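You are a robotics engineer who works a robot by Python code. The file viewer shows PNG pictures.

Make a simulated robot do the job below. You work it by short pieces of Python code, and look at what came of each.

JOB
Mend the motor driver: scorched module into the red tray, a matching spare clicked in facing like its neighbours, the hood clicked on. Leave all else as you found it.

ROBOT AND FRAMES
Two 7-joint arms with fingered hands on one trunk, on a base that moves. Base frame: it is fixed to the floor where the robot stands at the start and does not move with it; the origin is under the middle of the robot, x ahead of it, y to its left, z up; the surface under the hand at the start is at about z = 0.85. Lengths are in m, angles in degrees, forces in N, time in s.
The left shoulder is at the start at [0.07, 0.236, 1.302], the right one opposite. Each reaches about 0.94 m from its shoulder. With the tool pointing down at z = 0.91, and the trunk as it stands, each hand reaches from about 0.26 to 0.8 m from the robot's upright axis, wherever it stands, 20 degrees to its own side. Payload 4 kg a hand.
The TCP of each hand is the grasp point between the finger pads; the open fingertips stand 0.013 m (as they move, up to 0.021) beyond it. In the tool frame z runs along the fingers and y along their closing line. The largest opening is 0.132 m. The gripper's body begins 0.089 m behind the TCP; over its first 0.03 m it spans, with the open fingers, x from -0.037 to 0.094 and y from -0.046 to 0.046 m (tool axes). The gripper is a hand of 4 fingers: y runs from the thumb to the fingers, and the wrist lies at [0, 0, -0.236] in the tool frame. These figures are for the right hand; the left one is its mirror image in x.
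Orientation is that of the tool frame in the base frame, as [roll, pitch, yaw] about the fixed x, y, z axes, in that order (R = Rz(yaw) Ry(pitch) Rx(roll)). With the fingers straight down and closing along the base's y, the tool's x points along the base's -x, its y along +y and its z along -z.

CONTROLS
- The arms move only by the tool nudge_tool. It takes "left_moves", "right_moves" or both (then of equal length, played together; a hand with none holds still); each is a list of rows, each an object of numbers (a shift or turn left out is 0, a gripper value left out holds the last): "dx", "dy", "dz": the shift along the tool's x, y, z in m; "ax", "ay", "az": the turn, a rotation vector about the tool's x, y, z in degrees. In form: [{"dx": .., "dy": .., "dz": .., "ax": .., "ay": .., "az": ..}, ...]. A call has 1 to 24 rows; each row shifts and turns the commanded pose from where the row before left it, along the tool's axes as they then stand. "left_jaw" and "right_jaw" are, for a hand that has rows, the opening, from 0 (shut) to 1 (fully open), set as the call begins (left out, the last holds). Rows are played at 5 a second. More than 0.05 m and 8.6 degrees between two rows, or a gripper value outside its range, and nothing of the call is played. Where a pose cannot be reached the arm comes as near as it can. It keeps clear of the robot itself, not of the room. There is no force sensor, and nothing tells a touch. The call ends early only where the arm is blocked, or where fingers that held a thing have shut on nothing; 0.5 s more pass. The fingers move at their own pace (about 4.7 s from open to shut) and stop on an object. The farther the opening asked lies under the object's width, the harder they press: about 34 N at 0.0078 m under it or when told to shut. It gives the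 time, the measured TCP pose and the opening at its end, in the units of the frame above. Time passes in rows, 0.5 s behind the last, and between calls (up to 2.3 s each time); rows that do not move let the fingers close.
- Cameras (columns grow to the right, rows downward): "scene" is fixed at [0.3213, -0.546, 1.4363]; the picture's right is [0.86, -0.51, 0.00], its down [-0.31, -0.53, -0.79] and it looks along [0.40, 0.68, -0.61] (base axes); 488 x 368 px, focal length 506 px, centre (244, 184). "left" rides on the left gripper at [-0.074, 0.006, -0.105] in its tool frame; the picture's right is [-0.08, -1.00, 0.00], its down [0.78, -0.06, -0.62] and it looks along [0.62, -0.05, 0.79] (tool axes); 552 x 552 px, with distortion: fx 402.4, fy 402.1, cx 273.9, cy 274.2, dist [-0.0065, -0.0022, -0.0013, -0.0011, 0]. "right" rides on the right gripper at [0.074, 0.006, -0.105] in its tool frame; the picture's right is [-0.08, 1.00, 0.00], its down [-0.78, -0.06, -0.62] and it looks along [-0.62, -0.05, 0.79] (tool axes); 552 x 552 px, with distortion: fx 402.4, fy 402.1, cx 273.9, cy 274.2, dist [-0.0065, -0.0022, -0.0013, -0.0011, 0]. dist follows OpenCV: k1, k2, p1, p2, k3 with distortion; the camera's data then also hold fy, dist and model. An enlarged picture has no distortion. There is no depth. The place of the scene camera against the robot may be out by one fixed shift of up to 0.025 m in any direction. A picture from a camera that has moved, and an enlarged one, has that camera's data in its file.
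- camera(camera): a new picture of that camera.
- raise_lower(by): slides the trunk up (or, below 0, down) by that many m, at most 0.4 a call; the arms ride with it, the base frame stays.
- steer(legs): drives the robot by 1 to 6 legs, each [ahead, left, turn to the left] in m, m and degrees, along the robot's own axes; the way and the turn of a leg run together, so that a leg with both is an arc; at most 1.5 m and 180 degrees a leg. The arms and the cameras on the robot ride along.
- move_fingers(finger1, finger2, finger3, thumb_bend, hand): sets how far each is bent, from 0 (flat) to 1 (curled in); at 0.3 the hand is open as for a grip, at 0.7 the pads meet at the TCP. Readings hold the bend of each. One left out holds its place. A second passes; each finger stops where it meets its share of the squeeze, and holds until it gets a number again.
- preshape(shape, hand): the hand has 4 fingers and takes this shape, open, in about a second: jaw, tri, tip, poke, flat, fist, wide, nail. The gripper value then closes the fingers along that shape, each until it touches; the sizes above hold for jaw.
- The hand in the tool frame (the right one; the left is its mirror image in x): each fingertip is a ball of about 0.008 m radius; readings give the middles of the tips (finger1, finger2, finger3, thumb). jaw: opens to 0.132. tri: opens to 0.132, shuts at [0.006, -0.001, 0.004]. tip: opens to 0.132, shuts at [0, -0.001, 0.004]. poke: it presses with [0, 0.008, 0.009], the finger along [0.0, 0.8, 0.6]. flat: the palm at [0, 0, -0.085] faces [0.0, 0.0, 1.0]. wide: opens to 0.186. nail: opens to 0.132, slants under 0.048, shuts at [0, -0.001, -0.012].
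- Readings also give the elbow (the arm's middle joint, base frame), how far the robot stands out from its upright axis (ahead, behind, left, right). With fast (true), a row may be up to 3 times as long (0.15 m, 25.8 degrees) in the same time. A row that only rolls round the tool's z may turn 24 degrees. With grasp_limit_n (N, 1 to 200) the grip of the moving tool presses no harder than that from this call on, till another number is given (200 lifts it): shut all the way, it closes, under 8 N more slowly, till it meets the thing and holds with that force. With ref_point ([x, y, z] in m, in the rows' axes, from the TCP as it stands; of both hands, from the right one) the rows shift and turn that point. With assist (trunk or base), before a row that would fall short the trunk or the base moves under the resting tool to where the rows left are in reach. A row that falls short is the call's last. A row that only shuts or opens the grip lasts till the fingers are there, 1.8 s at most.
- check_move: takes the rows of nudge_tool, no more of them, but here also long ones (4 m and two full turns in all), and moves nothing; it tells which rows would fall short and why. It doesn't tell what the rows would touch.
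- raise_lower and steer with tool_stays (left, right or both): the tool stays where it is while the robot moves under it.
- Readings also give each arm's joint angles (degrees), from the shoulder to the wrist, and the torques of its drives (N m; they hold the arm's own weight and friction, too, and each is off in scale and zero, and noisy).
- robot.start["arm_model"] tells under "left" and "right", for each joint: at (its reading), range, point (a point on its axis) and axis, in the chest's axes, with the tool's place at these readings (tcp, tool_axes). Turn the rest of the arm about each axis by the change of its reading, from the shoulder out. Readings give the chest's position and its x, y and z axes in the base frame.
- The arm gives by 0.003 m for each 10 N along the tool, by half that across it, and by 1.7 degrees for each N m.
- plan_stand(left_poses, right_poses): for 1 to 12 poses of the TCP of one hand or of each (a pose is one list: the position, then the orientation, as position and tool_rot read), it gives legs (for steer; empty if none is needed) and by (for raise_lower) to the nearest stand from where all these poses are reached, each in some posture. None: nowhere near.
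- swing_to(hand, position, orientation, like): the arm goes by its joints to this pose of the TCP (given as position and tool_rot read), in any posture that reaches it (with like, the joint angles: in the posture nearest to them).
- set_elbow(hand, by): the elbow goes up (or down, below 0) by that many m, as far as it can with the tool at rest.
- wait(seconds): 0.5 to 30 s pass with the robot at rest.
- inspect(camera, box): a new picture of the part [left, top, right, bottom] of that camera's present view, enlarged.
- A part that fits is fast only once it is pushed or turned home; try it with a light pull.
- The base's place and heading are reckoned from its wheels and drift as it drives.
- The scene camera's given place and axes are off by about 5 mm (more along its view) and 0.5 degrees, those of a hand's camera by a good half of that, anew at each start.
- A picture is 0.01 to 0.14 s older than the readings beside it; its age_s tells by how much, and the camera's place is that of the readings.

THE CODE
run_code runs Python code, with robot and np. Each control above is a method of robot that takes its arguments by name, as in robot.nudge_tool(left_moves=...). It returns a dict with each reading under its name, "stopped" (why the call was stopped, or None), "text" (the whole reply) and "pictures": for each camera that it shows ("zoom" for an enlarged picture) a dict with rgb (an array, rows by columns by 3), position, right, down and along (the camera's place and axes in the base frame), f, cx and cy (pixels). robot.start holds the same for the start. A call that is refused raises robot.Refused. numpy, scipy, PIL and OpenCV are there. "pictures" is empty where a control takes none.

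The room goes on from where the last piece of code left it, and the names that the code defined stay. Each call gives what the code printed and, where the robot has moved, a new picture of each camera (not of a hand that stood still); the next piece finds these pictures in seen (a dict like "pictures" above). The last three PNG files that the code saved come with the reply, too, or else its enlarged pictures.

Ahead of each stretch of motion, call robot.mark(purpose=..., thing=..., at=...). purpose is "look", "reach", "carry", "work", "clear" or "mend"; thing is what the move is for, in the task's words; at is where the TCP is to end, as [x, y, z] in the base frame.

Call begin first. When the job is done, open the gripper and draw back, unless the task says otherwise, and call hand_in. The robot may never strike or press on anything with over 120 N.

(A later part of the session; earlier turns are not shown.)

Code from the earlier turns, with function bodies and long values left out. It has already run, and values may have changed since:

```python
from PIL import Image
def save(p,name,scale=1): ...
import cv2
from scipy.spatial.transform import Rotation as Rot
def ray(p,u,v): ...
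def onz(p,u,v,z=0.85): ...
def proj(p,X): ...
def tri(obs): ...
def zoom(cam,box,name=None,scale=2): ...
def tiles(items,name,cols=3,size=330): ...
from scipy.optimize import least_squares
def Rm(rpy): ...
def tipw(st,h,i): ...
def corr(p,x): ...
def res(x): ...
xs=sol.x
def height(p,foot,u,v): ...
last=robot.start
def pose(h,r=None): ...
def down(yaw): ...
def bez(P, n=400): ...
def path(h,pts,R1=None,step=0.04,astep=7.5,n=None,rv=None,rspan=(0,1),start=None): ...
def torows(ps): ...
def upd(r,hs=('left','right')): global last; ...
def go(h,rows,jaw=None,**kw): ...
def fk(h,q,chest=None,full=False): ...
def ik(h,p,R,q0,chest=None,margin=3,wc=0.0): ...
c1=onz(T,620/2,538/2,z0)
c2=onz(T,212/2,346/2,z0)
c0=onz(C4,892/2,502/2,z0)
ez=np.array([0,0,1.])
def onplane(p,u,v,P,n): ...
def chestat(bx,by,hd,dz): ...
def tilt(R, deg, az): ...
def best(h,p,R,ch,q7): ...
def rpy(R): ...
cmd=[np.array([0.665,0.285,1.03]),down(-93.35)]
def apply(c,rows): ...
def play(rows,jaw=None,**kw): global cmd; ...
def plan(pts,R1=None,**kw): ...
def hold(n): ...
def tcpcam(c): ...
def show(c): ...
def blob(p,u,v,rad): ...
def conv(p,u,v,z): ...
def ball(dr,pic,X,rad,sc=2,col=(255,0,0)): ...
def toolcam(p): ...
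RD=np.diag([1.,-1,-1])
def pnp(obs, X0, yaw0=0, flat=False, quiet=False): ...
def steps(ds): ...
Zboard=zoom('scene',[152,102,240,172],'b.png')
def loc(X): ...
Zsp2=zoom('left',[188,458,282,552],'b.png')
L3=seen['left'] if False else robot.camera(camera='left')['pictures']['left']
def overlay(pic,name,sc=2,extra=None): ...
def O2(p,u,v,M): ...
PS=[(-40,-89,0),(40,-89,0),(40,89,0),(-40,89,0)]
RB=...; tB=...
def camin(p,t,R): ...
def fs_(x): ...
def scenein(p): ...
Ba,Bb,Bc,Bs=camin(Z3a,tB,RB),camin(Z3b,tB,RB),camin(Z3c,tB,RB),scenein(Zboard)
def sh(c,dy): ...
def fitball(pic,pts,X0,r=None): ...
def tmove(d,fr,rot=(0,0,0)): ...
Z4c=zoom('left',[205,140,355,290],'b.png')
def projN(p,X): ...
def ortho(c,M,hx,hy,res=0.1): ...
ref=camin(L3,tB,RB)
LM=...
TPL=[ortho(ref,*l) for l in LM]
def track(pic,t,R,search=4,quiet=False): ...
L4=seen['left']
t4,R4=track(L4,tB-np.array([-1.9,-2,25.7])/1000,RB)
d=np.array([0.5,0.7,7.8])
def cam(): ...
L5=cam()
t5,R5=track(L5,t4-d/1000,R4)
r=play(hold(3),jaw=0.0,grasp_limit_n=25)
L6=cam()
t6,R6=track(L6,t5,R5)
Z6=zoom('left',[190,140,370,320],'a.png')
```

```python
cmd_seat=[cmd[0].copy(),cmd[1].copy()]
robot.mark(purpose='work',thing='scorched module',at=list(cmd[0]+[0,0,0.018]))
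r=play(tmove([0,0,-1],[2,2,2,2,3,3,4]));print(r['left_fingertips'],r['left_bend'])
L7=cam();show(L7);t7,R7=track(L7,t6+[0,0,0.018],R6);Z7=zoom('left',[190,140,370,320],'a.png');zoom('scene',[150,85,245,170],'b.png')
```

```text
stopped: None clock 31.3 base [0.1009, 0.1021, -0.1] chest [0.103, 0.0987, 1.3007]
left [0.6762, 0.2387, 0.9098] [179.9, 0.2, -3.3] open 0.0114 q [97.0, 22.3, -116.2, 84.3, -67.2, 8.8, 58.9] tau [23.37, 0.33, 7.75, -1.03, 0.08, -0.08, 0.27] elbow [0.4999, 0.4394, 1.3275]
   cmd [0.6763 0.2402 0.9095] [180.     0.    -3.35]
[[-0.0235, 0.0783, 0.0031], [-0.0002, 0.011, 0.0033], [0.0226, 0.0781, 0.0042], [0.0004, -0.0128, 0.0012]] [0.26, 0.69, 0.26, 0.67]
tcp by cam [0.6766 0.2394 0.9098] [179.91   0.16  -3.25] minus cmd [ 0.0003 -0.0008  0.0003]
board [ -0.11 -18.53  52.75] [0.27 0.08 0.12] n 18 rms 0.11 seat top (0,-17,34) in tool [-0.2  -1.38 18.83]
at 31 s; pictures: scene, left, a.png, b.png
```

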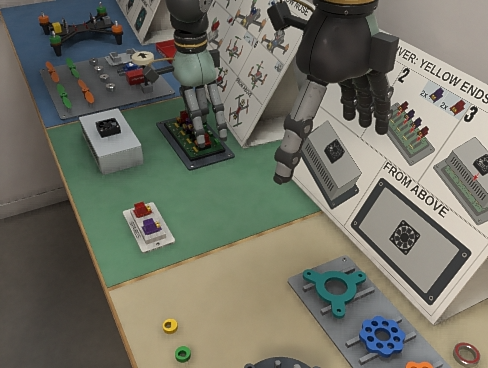

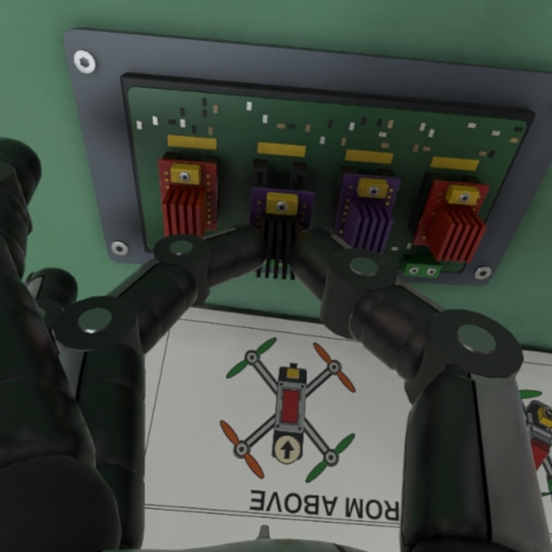

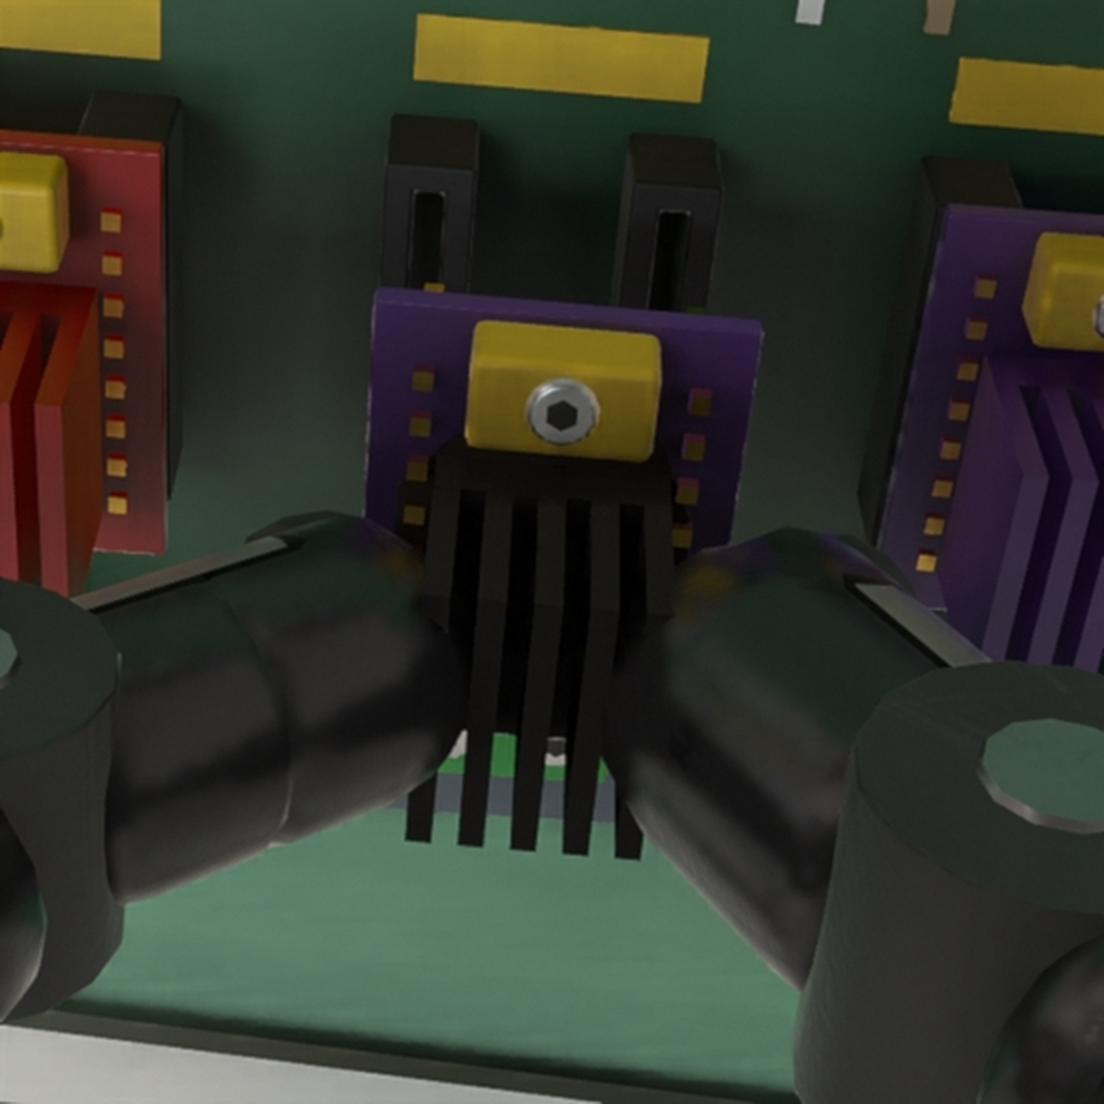

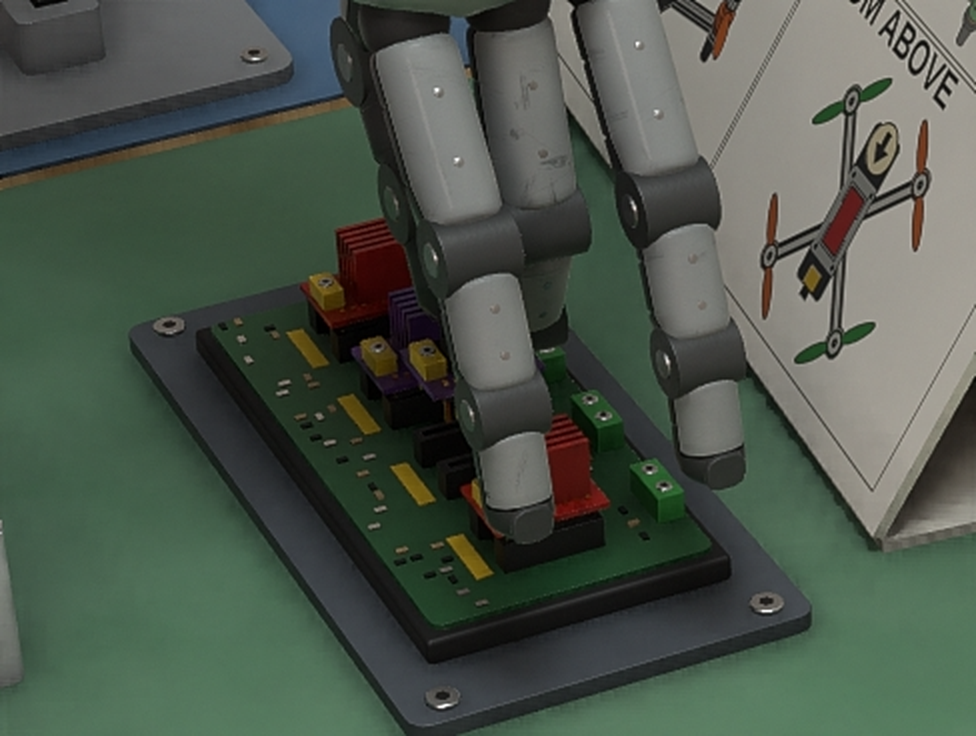

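```python
OFF=np.array([0.003,0.002,0.0])
def seg(a,b,r,n=4): return [(*(np.array(a)+(np.array(b)-np.array(a))*t),r) for t in np.linspace(0,1,n)]
SP=[]
SP+=seg((0,11,3),(0,29,-13),9)+seg((0,22,4),(0,36,-13),9)+seg((0,30,-13),(0,45,-40),10)+seg((0,45,-40),(0,36,-88),11)
SP+=seg((0,-13,1),(0,-26,-17),10)+seg((0,-24,4),(0,-34,-17),10)+seg((0,-28,-17),(0,-50,-42),11)+seg((0,-50,-42),(0,-32,-88),12)
for x in(-23,23):
    SP+=seg((x,78,4),(x,74,-20),9)+seg((x,74,-20),(x,38,-88),11,6)+seg((x,103,-12),(x,38,-88),10,7)+[(x,90,-3,9)]
SP+=[(0,0,-125,52),(0,0,-170,45),(0,0,-220,45),(-85,6,-115,25)]
SP=np.array(SP)/1000
MOD=np.array([(x,y-1.4,z) for x,y,z in [(a*14,b*10.5,18) for a in(-1,1) for b in(-1,1)]+[(a*9.5,b*8,27) for a in(-1,1) for b in(-1,1)]])/1000
def boxd(P,c,A,h): q=np.abs((P-c)@A)-h;return np.linalg.norm(np.maximum(q,0),axis=1)+np.minimum(q.max(1),0)
OB={}
def card(nm,a,b):
    y=(b-a)/np.linalg.norm(b-a);x=np.cross(y,ez);u=x*np.sin(np.radians(30))+ez*np.cos(np.radians(30));n=np.cross(y,u);w=np.linalg.norm(b-a)/2
    OB[nm]=((a+b)/2+u*0.155+OFF,np.array([n,y,u]).T,np.array([0.003,w,0.155]));OB[nm+'b']=((a+b)/2+x*0.095+OFF,np.array([x,y,ez]).T,np.array([0.095,w,0.003]))
card('c1',c0,c1);card('c2',c2,c2+0.425*np.array([0.18,0.984,0]))
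TRc=np.array([0.8229,0.6695,0.8605])+OFF;At=Rot.from_euler('z',-2.2,degrees=True).as_matrix()
for s_ in(-1,1):
    OB['tx%d'%s_]=(TRc+At[:,0]*0.038*s_,At,np.array([0.0015,0.055,0.0098]));OB['ty%d'%s_]=(TRc+At[:,1]*0.054*s_,At,np.array([0.039,0.0015,0.0098]))
OB['mast']=(np.array([0.674,0.503,0.9]),np.eye(3),np.array([0.024,0.024,0.05]));OB['kit']=(np.array([0.605,0.61,0.865]),np.eye(3),np.array([0.125,0.14,0.02]));OB['drone']=(np.array([0.6,0.9,0.89]),np.eye(3),np.array([0.14,0.12,0.04]))
def clear(p,R):
    P=p+SP[:,:3]@R.T;d={k:float((boxd(P,*v)-SP[:,3]).min()) for k,v in OB.items()};d['bench']=float((P[:,2]-SP[:,3]).min()-0.851)
    Q=p+MOD@R.T;d['mod']=min(float(boxd(Q,*OB[k]).min()) for k in OB)
    k=min(d,key=d.get);return d[k],k
res_=[]
sh_=fk('left',last['left_joint angles'],full=True)[2][1]
for th in(-60,-45,-30,-20,-10,0,20,40,60,75,90):
  for tl in(10,15,20,25,30):
    for a in(-45,-30,-15,0,15,30):
      R=tilt(down(th),tl,a);zlow=(MOD@R.T)[:,2].min()
      for x in(0.805,0.812,0.82):
        for y in(0.65,0.665,0.68,0.695):
            p=np.array([x,y,0.853+0.005-zlow]);w=p-R[:,2]*0.31
            c,k=clear(p,R);res_.append((c,np.linalg.norm(w-sh_),th,tl,a,x,y,p[2],k))
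for th in(-60,-45,-30,-20,-10,0,20,40,60,75,90):
    for lim in(0.60,0.62):
        l=sorted([r for r in res_ if r[2]==th and r[1]<lim],reverse=True)
        if l:
            b=l[0];print(lim,np.round(b[:8],4),b[8],best('left',b[5:8],tilt(down(th),b[3],b[4]),None,th+30))
```

```text
0.6 [ -0.0178   0.5958 -60.      30.      30.       0.82     0.665    0.8847] bench (15, array([  89.,   45., -125.,   52.,  -38.,   -0.,  -44.]))
0.62 [ -0.0161   0.619  -60.      25.      15.       0.82     0.665    0.8862] kit (15, array([  87.,   44., -124.,   43.,  -38.,   13.,  -47.]))
0.6 [ -0.0164   0.5993 -45.      30.      15.       0.82     0.665    0.8866] bench (15, array([  87.,   49., -121.,   52.,  -34.,    5.,  -31.]))
0.62 [ -0.0101   0.6189 -45.      25.      15.       0.82     0.665    0.8869] bench (15, array([  87.,   44., -124.,   43.,  -39.,   13.,  -32.]))
0.6 [ -0.0058   0.5953 -30.      30.       0.       0.805    0.65     0.8871] bench (15, array([  86.,   54., -118.,   56.,  -32.,   10.,  -18.]))
0.62 [ -0.0012   0.6178 -30.      25.       0.       0.812    0.65     0.8873] bench (15, array([  87.,   48., -120.,   46.,  -38.,   17.,  -18.]))
0.6 [ -0.0006   0.5953 -20.      30.       0.       0.805    0.65     0.887 ] bench (15, array([  86.,   54., -118.,   56.,  -32.,   10.,   -8.]))
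0.62 [  0.0032   0.6199 -20.      25.       0.       0.805    0.665    0.8872] bench (15, array([  87.,   49., -121.,   45.,  -37.,   18.,   -9.]))
0.6 [  0.0014   0.5954 -10.      30.       0.       0.805    0.65     0.8866] c1 (15, array([  86.,   54., -118.,   56.,  -32.,   10.,    2.]))
0.62 [  0.0048   0.6119 -10.      30.       0.       0.805    0.68     0.8866] ty-1 (15, array([  85.,   53., -118.,   49.,  -32.,   15.,    0.]))
0.6 [-0.0053  0.5955  0.     30.      0.      0.805   0.65    0.8861] c1 (15, array([  86.,   54., -118.,   56.,  -32.,   10.,   12.]))
0.62 [ 0.0011  0.612   0.     30.      0.      0.805   0.68    0.8861] c1 (15, array([  85.,   53., -118.,   49.,  -31.,   15.,   10.]))
0.6 [-0.0077  0.5891 20.     30.     30.      0.805   0.68    0.8866] c1 (15, array([  90.,   49., -125.,   55.,  -38.,   -1.,   35.]))
0.62 [-0.004   0.6196 20.     25.     15.      0.812   0.68    0.8868] c1 (15, array([  87.,   46., -124.,   43.,  -38.,   14.,   32.]))
0.6 [-0.0015  0.596  40.     30.     30.      0.805   0.695   0.8869] c1 (15, array([  89.,   49., -126.,   52.,  -37.,    1.,   54.]))
0.62 [ 0.0013  0.6142 40.     30.     15.      0.82    0.695   0.8877] c1 (15, array([  86.,   48., -122.,   45.,  -33.,   10.,   51.]))
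0.6 [-0.0009  0.5948 60.     30.     30.      0.812   0.68    0.8878] tx-1 (15, array([  89.,   47., -125.,   52.,  -38.,   -0.,   75.]))
0.62 [ 0.0046  0.6016 60.     30.     30.      0.82    0.68    0.8878] tx-1 (15, array([  89.,   45., -126.,   49.,  -38.,    2.,   75.]))
0.6 [ 0.0019  0.595  75.     30.     30.      0.82    0.665   0.8881] tx-1 (15, array([  89.,   45., -125.,   52.,  -38.,   -0.,   91.]))
0.62 [ 0.0024  0.6154 75.     25.     30.      0.82    0.665   0.8881] tx-1 (15, array([  89.,   41., -127.,   43.,  -42.,    9.,   90.]))
0.6 [-0.      0.5888 90.     30.     30.      0.82    0.65    0.8878] tx-1 (15, array([  90.,   45., -125.,   55.,  -39.,   -2.,  108.]))
0.62 [ 0.0014  0.6091 90.     25.     30.      0.82    0.65    0.8879] tx-1 (15, array([  89.,   41., -126.,   46.,  -43.,    6.,  106.]))
at 31 s; pictures: none, as the robot has not moved
```

```python
res_=[]
for th in(-35,-30,-25,-20,-15,-10):
  for tl in(15,18,21,24,27):
    for a in(-20,-10,0,10):
      R=tilt(down(th),tl,a);zlow=(MOD@R.T)[:,2].min()
      for x in(0.806,0.812):
        for y in(0.65,0.658,0.666,0.674,0.682):
            p=np.array([x,y,0.853+0.006-zlow]);w=p-R[:,2]*0.31
            c,k=clear(p,R);res_.append((c,np.linalg.norm(w-sh_),th,tl,a,x,y,p[2],k))
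for lim in(0.61,0.62,0.63,0.635,0.64,0.645):
    l=sorted([r for r in res_ if r[1]<lim],reverse=True);b=l[0];R=tilt(down(b[2]),b[3],b[4]);p=np.array(b[5:8])
    print(lim,np.round(b[:8],4),b[8],best('left',p,R,None,b[2]+30))
    rows=plan([cmd[0]+[0,0,0.12],[0.69,0.5,1.04],[0.73,0.67,1.03],p-R[:,2]*0.06+[-0.01,0.005,0],p],R)
    print(len(rows),robot.check_move(left_moves=rows)['text'].split('\n')[:3])
```

```text
0.61 [  0.0052   0.6099 -15.      27.       0.       0.806    0.658    0.888 ] bench (15, array([  87.,   51., -119.,   50.,  -36.,   15.,   -3.]))
19 ['every row is in reach', 'left fingertips at the last pose, as now bent (base frame): [[0.77, 0.588, 0.866], [0.806, 0.647, 0.883], [0.81, 0.577, 0.885], [0.81, 0.67, 0.888]]']
0.62 [  0.0052   0.6186 -15.      27.       0.       0.806    0.674    0.888 ] bench (15, array([  86.,   50., -120.,   46.,  -35.,   18.,   -4.]))
19 ['every row is in reach', 'left fingertips at the last pose, as now bent (base frame): [[0.77, 0.605, 0.866], [0.806, 0.663, 0.883], [0.81, 0.593, 0.885], [0.81, 0.687, 0.888]]']
0.63 [  0.01     0.6251 -15.      27.     -10.       0.806    0.658    0.8876] c1 (15, array([  85.,   50., -119.,   44.,  -35.,   23.,   -4.]))
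19 ['every row is in reach', 'left fingertips at the last pose, as now bent (base frame): [[0.768, 0.588, 0.871], [0.805, 0.647, 0.884], [0.808, 0.577, 0.891], [0.81, 0.671, 0.886]]']
0.635 [  0.01     0.6251 -15.      27.     -10.       0.806    0.658    0.8876] c1 (15, array([  85.,   50., -119.,   44.,  -35.,   23.,   -4.]))
19 ['every row is in reach', 'left fingertips at the last pose, as now bent (base frame): [[0.768, 0.588, 0.871], [0.805, 0.647, 0.884], [0.808, 0.577, 0.891], [0.81, 0.671, 0.886]]']
0.64 [  0.01     0.6251 -15.      27.     -10.       0.806    0.658    0.8876] c1 (15, array([  85.,   50., -119.,   44.,  -35.,   23.,   -4.]))
19 ['every row is in reach', 'left fingertips at the last pose, as now bent (base frame): [[0.768, 0.588, 0.871], [0.805, 0.647, 0.884], [0.808, 0.577, 0.891], [0.81, 0.671, 0.886]]']
0.645 [  0.0107   0.6435 -10.      27.     -20.       0.806    0.658    0.888 ] c1 (15, array([  84.,   47., -121.,   36.,  -34.,   33.,    1.]))
19 ['every row is in reach', 'left fingertips at the last pose, as now bent (base frame): [[0.773, 0.584, 0.882], [0.806, 0.646, 0.886], [0.814, 0.577, 0.901], [0.81, 0.67, 0.885]]']
at 31 s; pictures: scene
```

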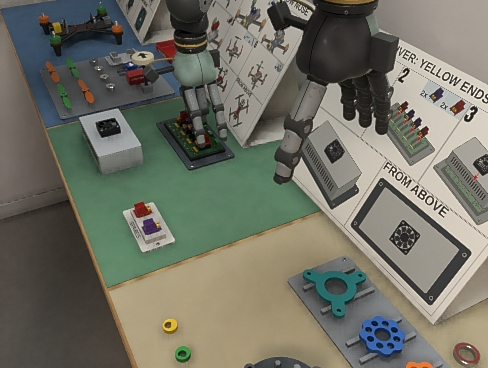

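```python
RT=tilt(down(-15),27,-10);PT=np.array([0.807,0.661,0.888]);PT0=PT+[-0.012,0.004,0.045]
rows=plan([cmd[0]+[0,0,0.11],[0.68,0.45,1.035],[0.72,0.675,1.03],PT0],RT,rspan=(0.15,0.85),step=0.035)
def pathclear(rows):
    c=cmd;out=[]
    for r_ in rows:
        c=apply(c,[r_]);d,k=clear(*c);out.append('%s:%d'%(k,d*1000))
    return out
pc=pathclear(rows);print(len(rows),pc);ck=robot.check_move(left_moves=rows)['text'];print(ck)
if min(int(s.split(':')[1]) for s in pc)>=22 and ck.startswith('every'):
    robot.mark(purpose='carry',thing='scorched module',at=list(PT))
    r=play(rows);print(r['left_fingertips']);L8=cam();show(L8);save(L8,'a.png',2);zoom('scene',[110,0,220,85],'b.png');Zempty=zoom('scene',[152,102,240,172],'c.png')
```

```text
20 ['bench:53', 'bench:78', 'c1:96', 'c1:110', 'c1:122', 'c1:131', 'mast:109', 'mast:87', 'mod:66', 'mod:54', 'mod:54', 'mod:54', 'mast:60', 'mast:56', 'mast:57', 'mast:58', 'mast:48', 'mast:44', 'kit:34', 'kit:32']
every row is in reach
left fingertips at the last pose, as now bent (base frame): [[0.758, 0.595, 0.917], [0.795, 0.654, 0.929], [0.798, 0.584, 0.937], [0.8, 0.677, 0.932]]
stopped: None clock 35.8 base [0.1009, 0.1021, -0.1] chest [0.1042, 0.1003, 1.302]
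left [0.7959, 0.6643, 0.9314] [-177.4, -26.8, -15.5] open 0.0114 q [94.7, 55.5, -122.7, 54.6, -38.6, 19.9, -3.3] tau [20.51, -0.92, 6.49, -2.34, 1.13, -0.15, 0.29] elbow [0.3863, 0.6062, 1.3017]
   cmd [0.795 0.665 0.933] [-177.46  -26.89  -15.61]
[[-0.0235, 0.0783, 0.0031], [-0.0002, 0.011, 0.0033], [0.0226, 0.0781, 0.0042], [0.0004, -0.0128, 0.0012]]
tcp by cam [0.7969 0.6643 0.9317] [-177.54  -26.79  -15.42] minus cmd [ 0.0019 -0.0007 -0.0013]
at 36 s; pictures: scene, left, a.png, b.png, c.png
```

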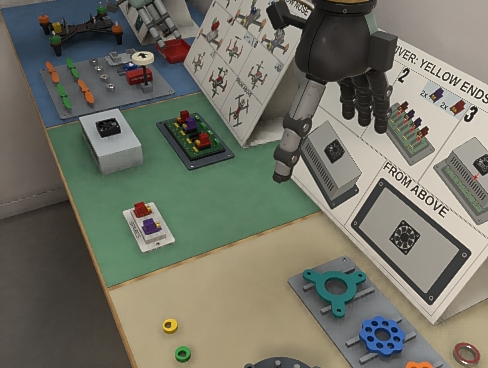

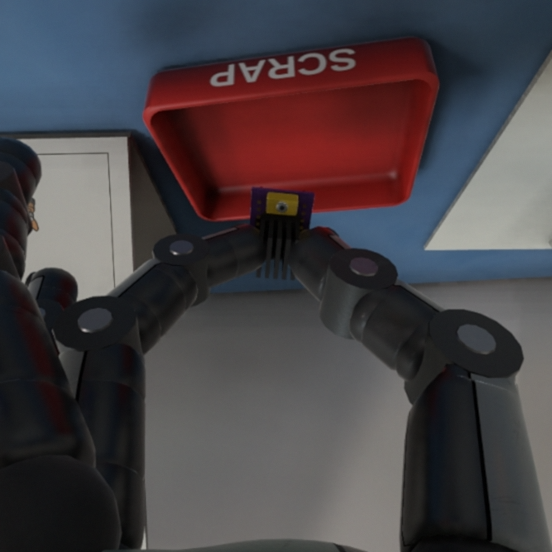

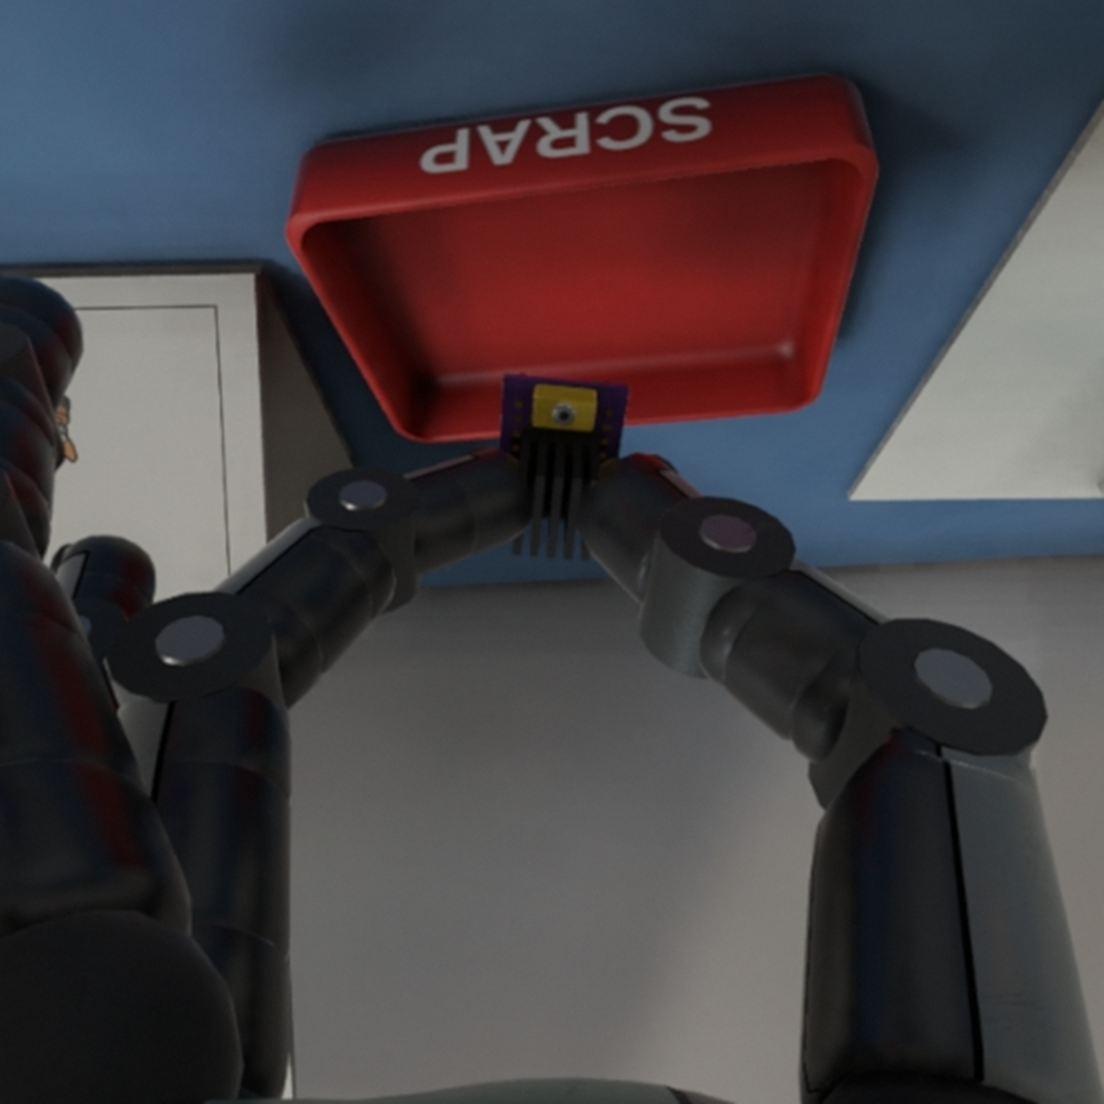

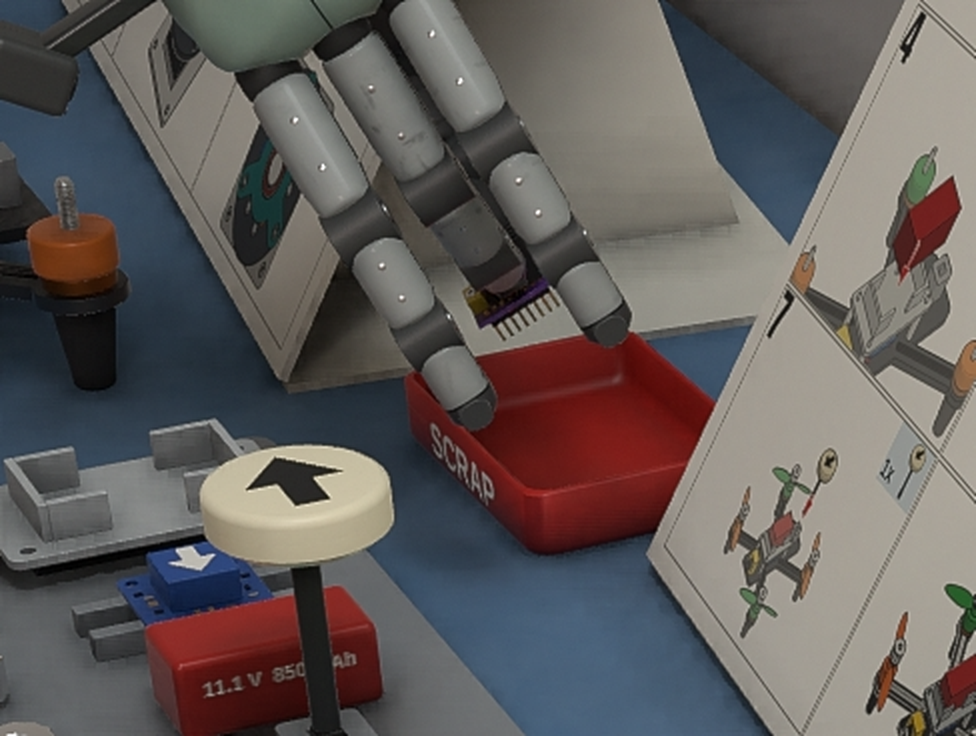

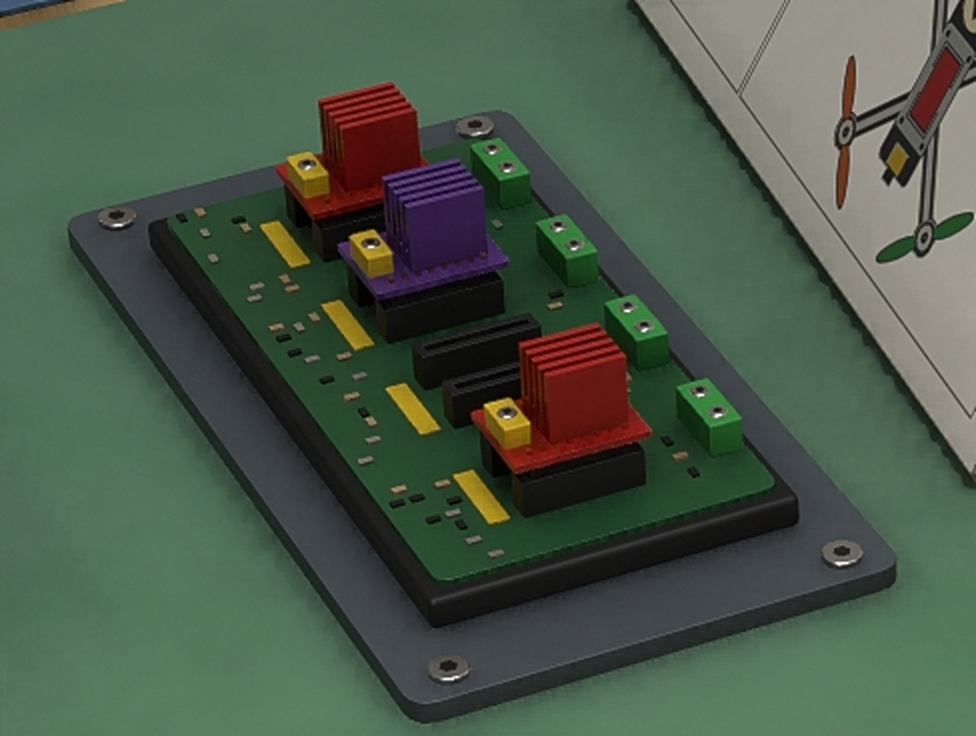

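```python
Zt3=zoom('scene',[110,0,220,85])
dd=cmd[0]-tcpcam(L8)[0]
cs=np.array([onz(L8,u/2,v/2,0.870) for u,v in [(278,220),(882,143),(818,408),(408,443)]]);print(cs,cs.mean(0),'model',TRc)
print('card corner',onz(L8,263/2,262/2,0.850),'model',c1+OFF, 'floor?',onz(L8,825/2,74/2,0.850),onz(L8,320/2,145/2,0.850))
p,R=tcpcam(L8);T3=corr(Zt3,xs);T3['position']=T3['position']+OFF
for nm,(u,v),y in [('pin',(503,340),0.0062),('pcb',(480,329),0.009),('pcb2',(549,287),0.009)]:
    print(nm,R.T@(onplane(T3,u/2,v/2,p+R@np.array([0,y,0]),R[:,1])-p))
a=Zboard['rgb'].astype(float);b=Zempty['rgb'].astype(float)
Image.fromarray(np.clip(128+2*(b-a),0,255).astype(np.uint8)).resize((976,736),Image.LANCZOS).save('a.png')
```

```text
[[0.7865 0.6142 0.87  ]
 [0.7896 0.7244 0.87  ]
 [0.8693 0.723  0.87  ]
 [0.8658 0.6124 0.87  ]] [0.8278 0.6685 0.87  ] model [0.8259 0.6715 0.8605]
card corner [0.8141 0.5932 0.85  ] model [0.8134 0.5974 0.851 ] floor? [0.7897 0.7179 0.85  ] [0.787  0.6199 0.85  ]
pin [-0.0108  0.0062  0.0265]
pcb [-0.0145  0.009   0.0184]
pcb2 [0.0101 0.009  0.0187]
at 36 s; pictures: a.png
```

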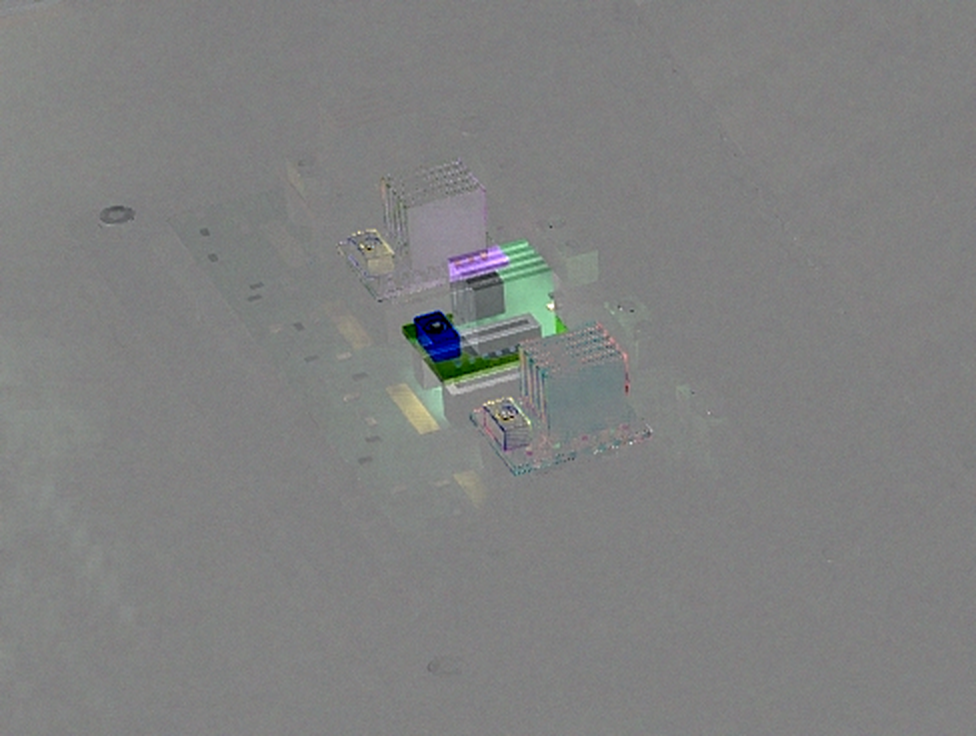

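```python
PT=np.array([0.807,0.661,0.886])
rows=plan([PT+[-0.002,0,0.02],PT],step=0.016);print(pathclear(rows))
r=play(rows)
if r['stopped'] is None:
    robot.mark(purpose='clear',thing='scorched module',at=list(PT0))
    r=play(hold(2),jaw=0.18);print(r['left_fingertips'])
save(cam(),'a.png',2);zoom('scene',[110,0,220,85],'b.png')
```

```text
['kit:30', 'mod:22', 'mod:14', 'c1:11', 'c1:8']
stopped: None clock 38.0 base [0.1009, 0.1021, -0.1] chest [0.1045, 0.1001, 1.302]
left [0.8076, 0.6596, 0.8856] [-177.4, -26.8, -15.5] open 0.0114 q [86.7, 50.4, -121.2, 46.4, -33.6, 22.1, -2.3] tau [21.44, 1.64, 5.55, -2.85, 0.98, -0.13, 0.26] elbow [0.4117, 0.5851, 1.2724]
   cmd [0.807 0.661 0.886] [-177.46  -26.89  -15.61]
stopped: None clock 39.7 base [0.1009, 0.1021, -0.1] chest [0.1045, 0.1001, 1.302]
left [0.8073, 0.6596, 0.886] [-177.4, -26.8, -15.5] open 0.0241 q [86.8, 50.5, -121.2, 46.7, -33.7, 22.0, -2.3] tau [21.0, 0.93, 5.22, -2.62, 1.04, -0.07, 0.27] elbow [0.4094, 0.5863, 1.2712]
   cmd [0.807 0.661 0.886] [-177.46  -26.89  -15.61]
[[-0.0227, 0.1009, -0.0093], [0.0001, 0.02, 0.0047], [0.0238, 0.1025, -0.0127], [-0.0003, -0.0224, 0.0046]]
at 40 s; pictures: scene, left, a.png, b.png
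```

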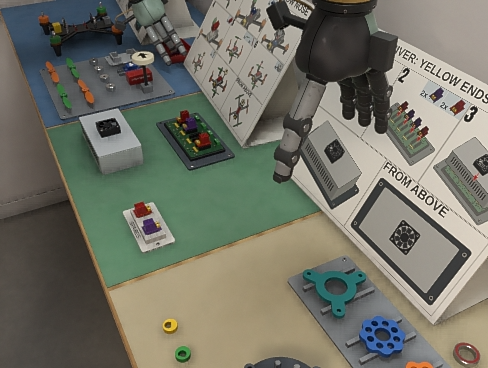

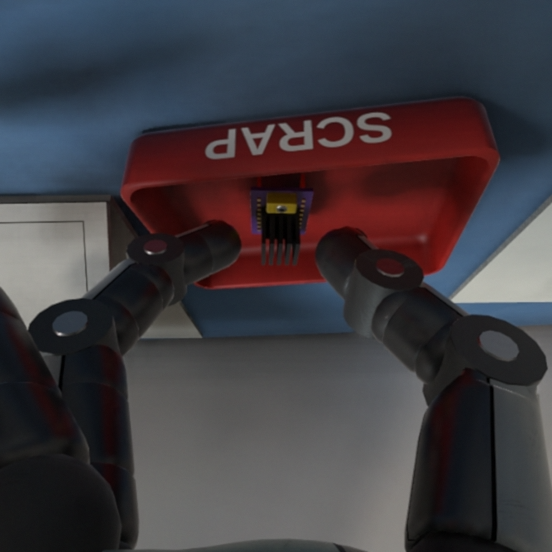

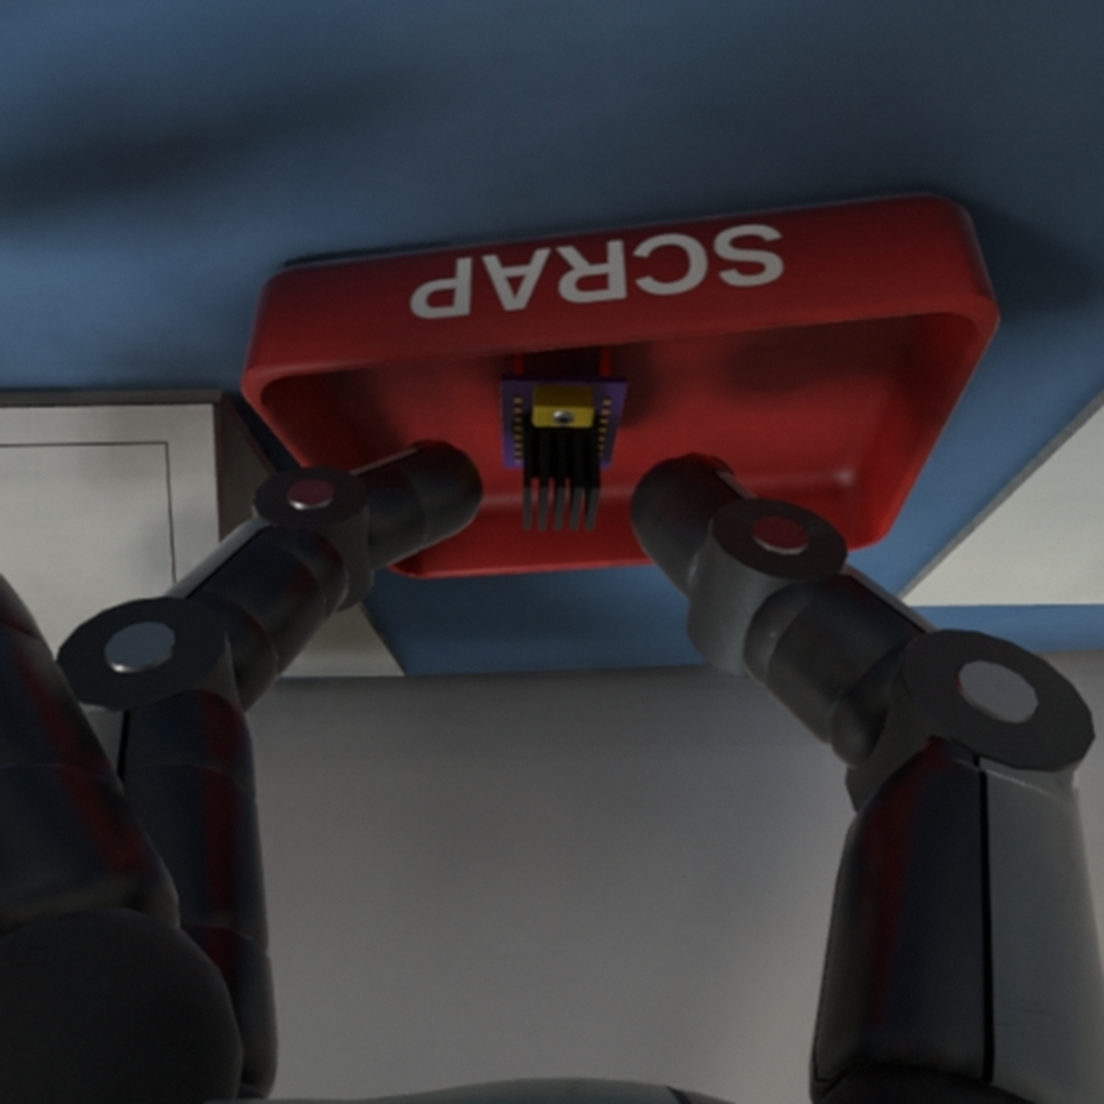

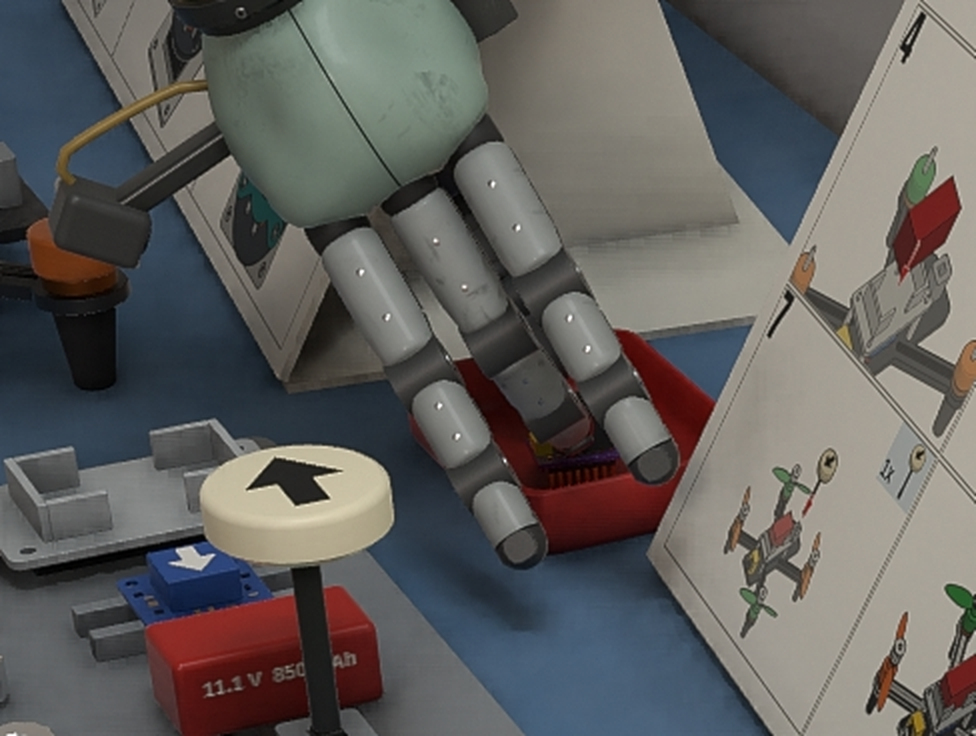

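```python
print([onz(Zsp2,u/2,v/2,0.8687) for u,v in [(296,530),(767,552),(733,856),(307,838)]])
SPR=np.array([0.4935,0.032,0.908])
c_0=[cmd[0].copy(),cmd[1].copy()]
rows1=plan([PT+[-0.012,0.003,0.06],[0.735,0.655,1.02]],tilt(down(-25),23,0),rspan=(0.45,1),step=0.035)
pc1=pathclear(rows1);cmd=apply(cmd,rows1)
rows2=plan([[0.60,0.42,1.03],[0.494,0.05,0.99],SPR],down(176.65),rv=[0,0,-158],n=24,rspan=(0,0.95));pc2=pathclear(rows2);cmd=c_0
print(pc1,pc2,max(np.linalg.norm([r['ax'],r['ay'],r['az']]) for r in rows2),max(np.linalg.norm([r['dx'],r['dy'],r['dz']]) for r in rows2))
r=play(rows1)
ck=robot.check_move(left_moves=rows2)['text'];print(ck)
if r['stopped'] is None and ck.startswith('every') and min(int(s.split(':')[1]) for s in pc2)>=25:
    robot.mark(purpose='reach',thing='purple spare module',at=[0.4935,0.032,0.884])
    r=play(rows2,jaw=0.15);print(r['left_fingertips']);L9=cam();show(L9);Z9=zoom('left',[190,120,370,300],'a.png');zoom('scene',[110,0,220,85],'b.png')
```

```text
[array([0.4834, 0.0905, 0.8687]), array([0.5111, 0.0883, 0.8687]), array([0.5082, 0.0422, 0.8687]), array([0.4805, 0.0442, 0.8687])]
['mod:10', 'mod:22', 'kit:40', 'mast:39', 'mast:45', 'mast:57', 'mast:61'] ['mast:58', 'mast:51', 'mast:43', 'mast:45', 'mod:47', 'mod:45', 'mod:47', 'mod:55', 'mod:75', 'mod:101', 'kit:115', 'kit:124', 'bench:123', 'bench:122', 'bench:121', 'bench:120', 'bench:119', 'bench:117', 'bench:114', 'bench:109', 'bench:98', 'bench:74', 'bench:50', 'bench:42'] 7.655721615783257 0.03269793368089182
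stopped: None clock 41.5 base [0.1009, 0.1021, -0.1] chest [0.104, 0.1002, 1.302]
left [0.7346, 0.6555, 1.0202] [-169.9, -20.6, -26.7] open 0.024 q [112.5, 66.2, -122.6, 75.7, -57.4, 7.4, -13.3] tau [17.21, -6.78, 8.78, -1.12, 0.87, -0.05, 0.32] elbow [0.3271, 0.6417, 1.3515]
   cmd [0.735 0.655 1.02 ] [-169.83  -20.74  -26.87]
every row is in reach
left fingertips at the last pose, as now bent (base frame): [[0.522, 0.13, 0.918], [0.494, 0.052, 0.903], [0.476, 0.135, 0.92], [0.492, 0.01, 0.904]]
stopped: None clock 47.4 base [0.1009, 0.1021, -0.1] chest [0.1034, 0.098, 1.3002]
left [0.4931, 0.0324, 0.9085] [-180.0, -0.2, 176.6] open 0.0191 q [103.9, -5.1, -118.8, 104.1, -57.8, 6.4, -76.0] tau [18.66, 2.71, 6.9, -0.93, 0.16, -0.12, 0.18] elbow [0.5038, 0.2751, 1.3699]
   cmd [0.4935 0.032  0.908 ] [180.     0.   176.65]
[[-0.0229, 0.1034, -0.0125], [0.0006, 0.0182, 0.0055], [0.023, 0.1029, -0.0115], [0.0005, -0.02, 0.0045]]
tcp by cam [0.4938 0.0321 0.9087] [179.96  -0.12 176.39] minus cmd [0.0003 0.0001 0.0007]
at 47 s; pictures: scene, left, a.png, b.png
```

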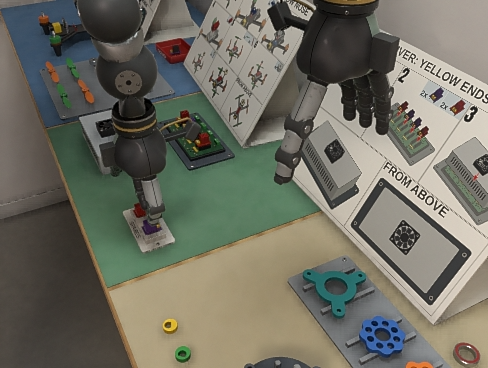

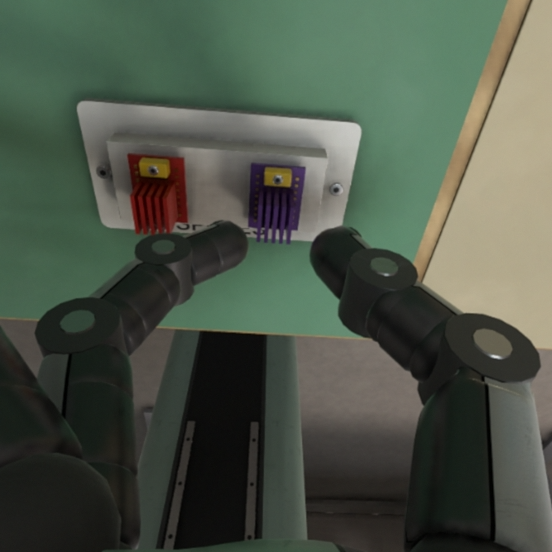

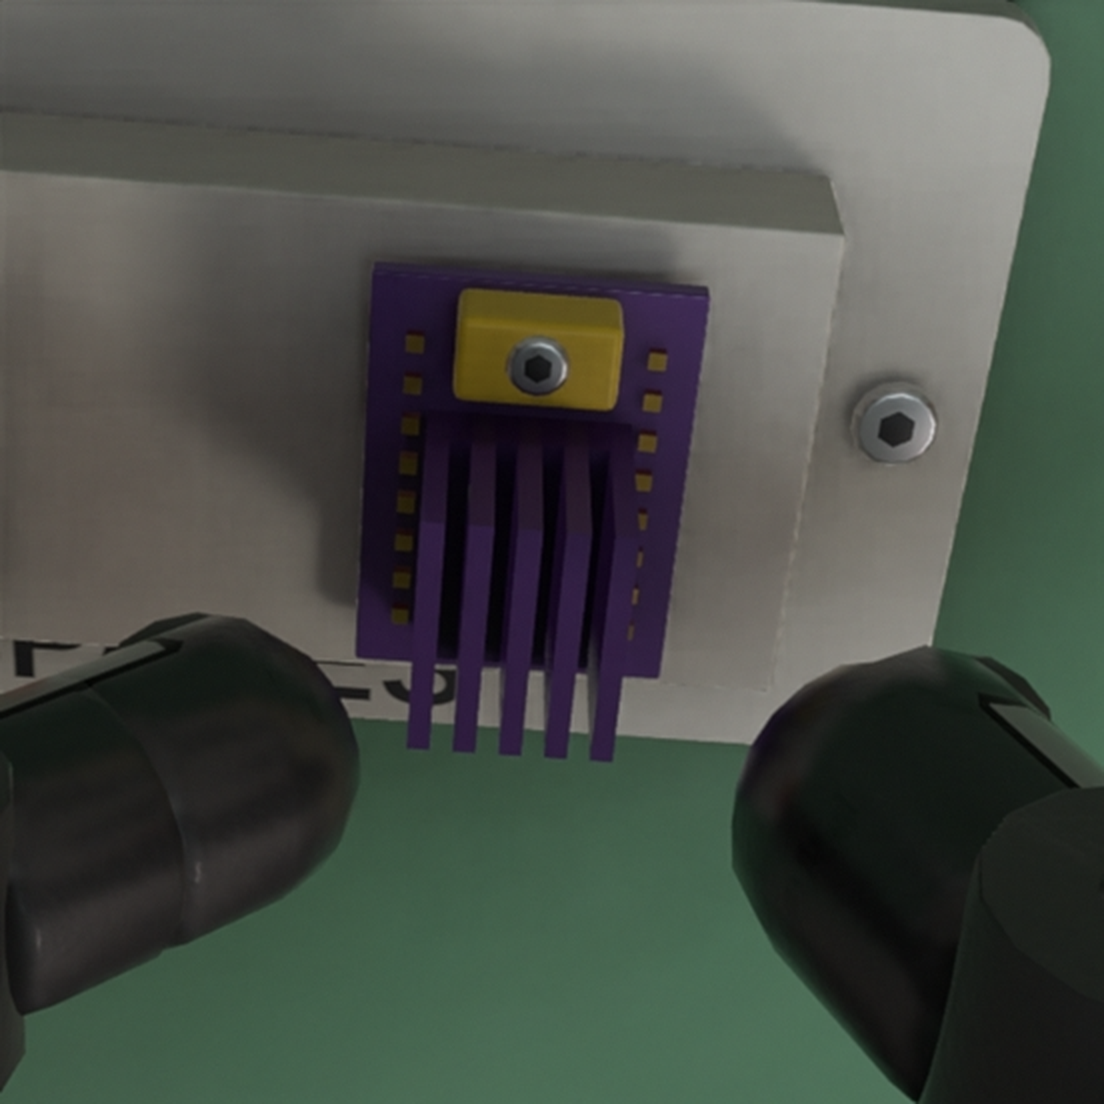

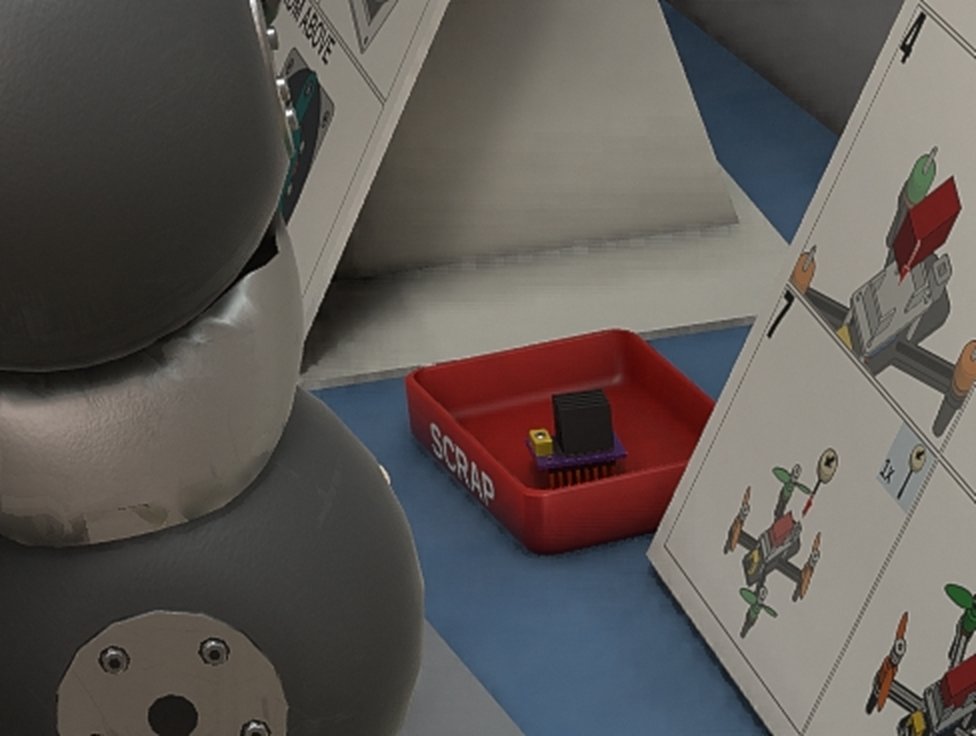

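```python
SEAT=np.array([0,-17,34.])
MM={}
for nm,(u,v),z in [('pA',(294,191),19),('pB',(856,233),19),('pC',(762,896),19),('pD',(251,858),19),('scr',(569,350),24.3),('l0',(362,314),19.9),('r0',(766,346),19.9),('l1',(357,385),19.9),('r1',(757,417),19.9),('l2',(351.5,455),19.9),('r2',(748,486),19.9),('l3',(346.5,524),19.9),('l7',(327.5,784),19.9),('sD',(346,992),34),('sC',(689,1016),34),('sA',(371,598),34),('sB',(742,624),34),('fm',(517,1004),34),('fn',(558,611),34)]:
    MM[nm]=onz(Bc,u/2,v/2,z/1000)*1000-SEAT;print(nm,MM[nm].round(2))
def mod(pic,pts,z0=0.0,flat=False): return pnp([O2(pic,u,v,MM[k]) for k,(u,v) in pts.items()],[0,0,z0],flat=flat)
print('check Z4c');mod(Z4c,dict(pA=(323,305),pB=(766,336),pC=(696,823),scr=(540,432),l0=(379,396),r0=(696,420),l2=(372,500),r2=(682,524),sD=(367,926),sC=(636,943)),0.009)
print('check Z6');mod(Z6,dict(pA=(369,304),pB=(755,333),scr=(560,416),l0=(418,384),r0=(695,405),l1=(415,429),r1=(689,450),r2=(683,494),sD=(408,844),sC=(642,860)))
print('Z7');mod(Z7,dict(pA=(374,302),pB=(762,334),scr=(562,415),l0=(423,381),r0=(700,404),l1=(420,426),r1=(693,449),r2=(687,494),l3=(413.5,515),sD=(405,841),sC=(641,860)))
sp=dict(pA=(373,271),pB=(710,297),pC=(659,678),pD=(356,657),scr=(538,369),l0=(415,344),r0=(657,362),l1=(412.5,385),r1=(652,403),l2=(410.5,425),r2=(647.5,443),l7=(400,616),sD=(407,748),sC=(612,762))
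print('spare');mod(Z9,sp,0.025);mod(Z9,sp,0.025,True)
```

```text
pA [-13.8  -10.43 -15.  ]
pB [-13.94  10.45 -15.  ]
pC [ 14.06  10.52 -15.  ]
pD [ 14.04 -10.51 -15.  ]
scr [-10.71  -0.04  -9.7 ]
l0 [ -9.68  -7.61 -14.1 ]
r0 [ -9.69   7.58 -14.1 ]
l1 [ -6.89  -7.6  -14.1 ]
r1 [ -6.88   7.6  -14.1 ]
l2 [ -4.08  -7.62 -14.1 ]
r2 [ -4.09   7.61 -14.1 ]
l3 [ -1.26  -7.62 -14.1 ]
l7 [  9.95  -7.62 -14.1 ]
sD [11.15 -6.51  0.  ]
sC [11.12  6.51  0.  ]
sA [-4.97 -6.71  0.  ]
sB [-5.06  6.5   0.  ]
fm [11.13 -0.03  0.  ]
fn [-5.02 -0.06  0.  ]
check Z4c
pose mm [ 0.51 -0.64  9.  ] rot [0.15 0.3  0.2 ] rms px 0.08
check Z6
pose mm [-0.16 -1.44  1.44] rot [0.16 0.42 0.24] rms px 0.12
Z7
pose mm [-0.21 -1.33  1.39] rot [ 1.6  -0.07  0.16] rms px 0.14
spare
pose mm [ 1.37 -0.63 25.37] rot [ 0.34 -0.48 -0.04] rms px 0.08
pose mm [ 1.35 -0.7  25.52] rot [0.   0.   0.09] rms px 0.11
at 47 s; pictures: none, as the robot has not moved
```

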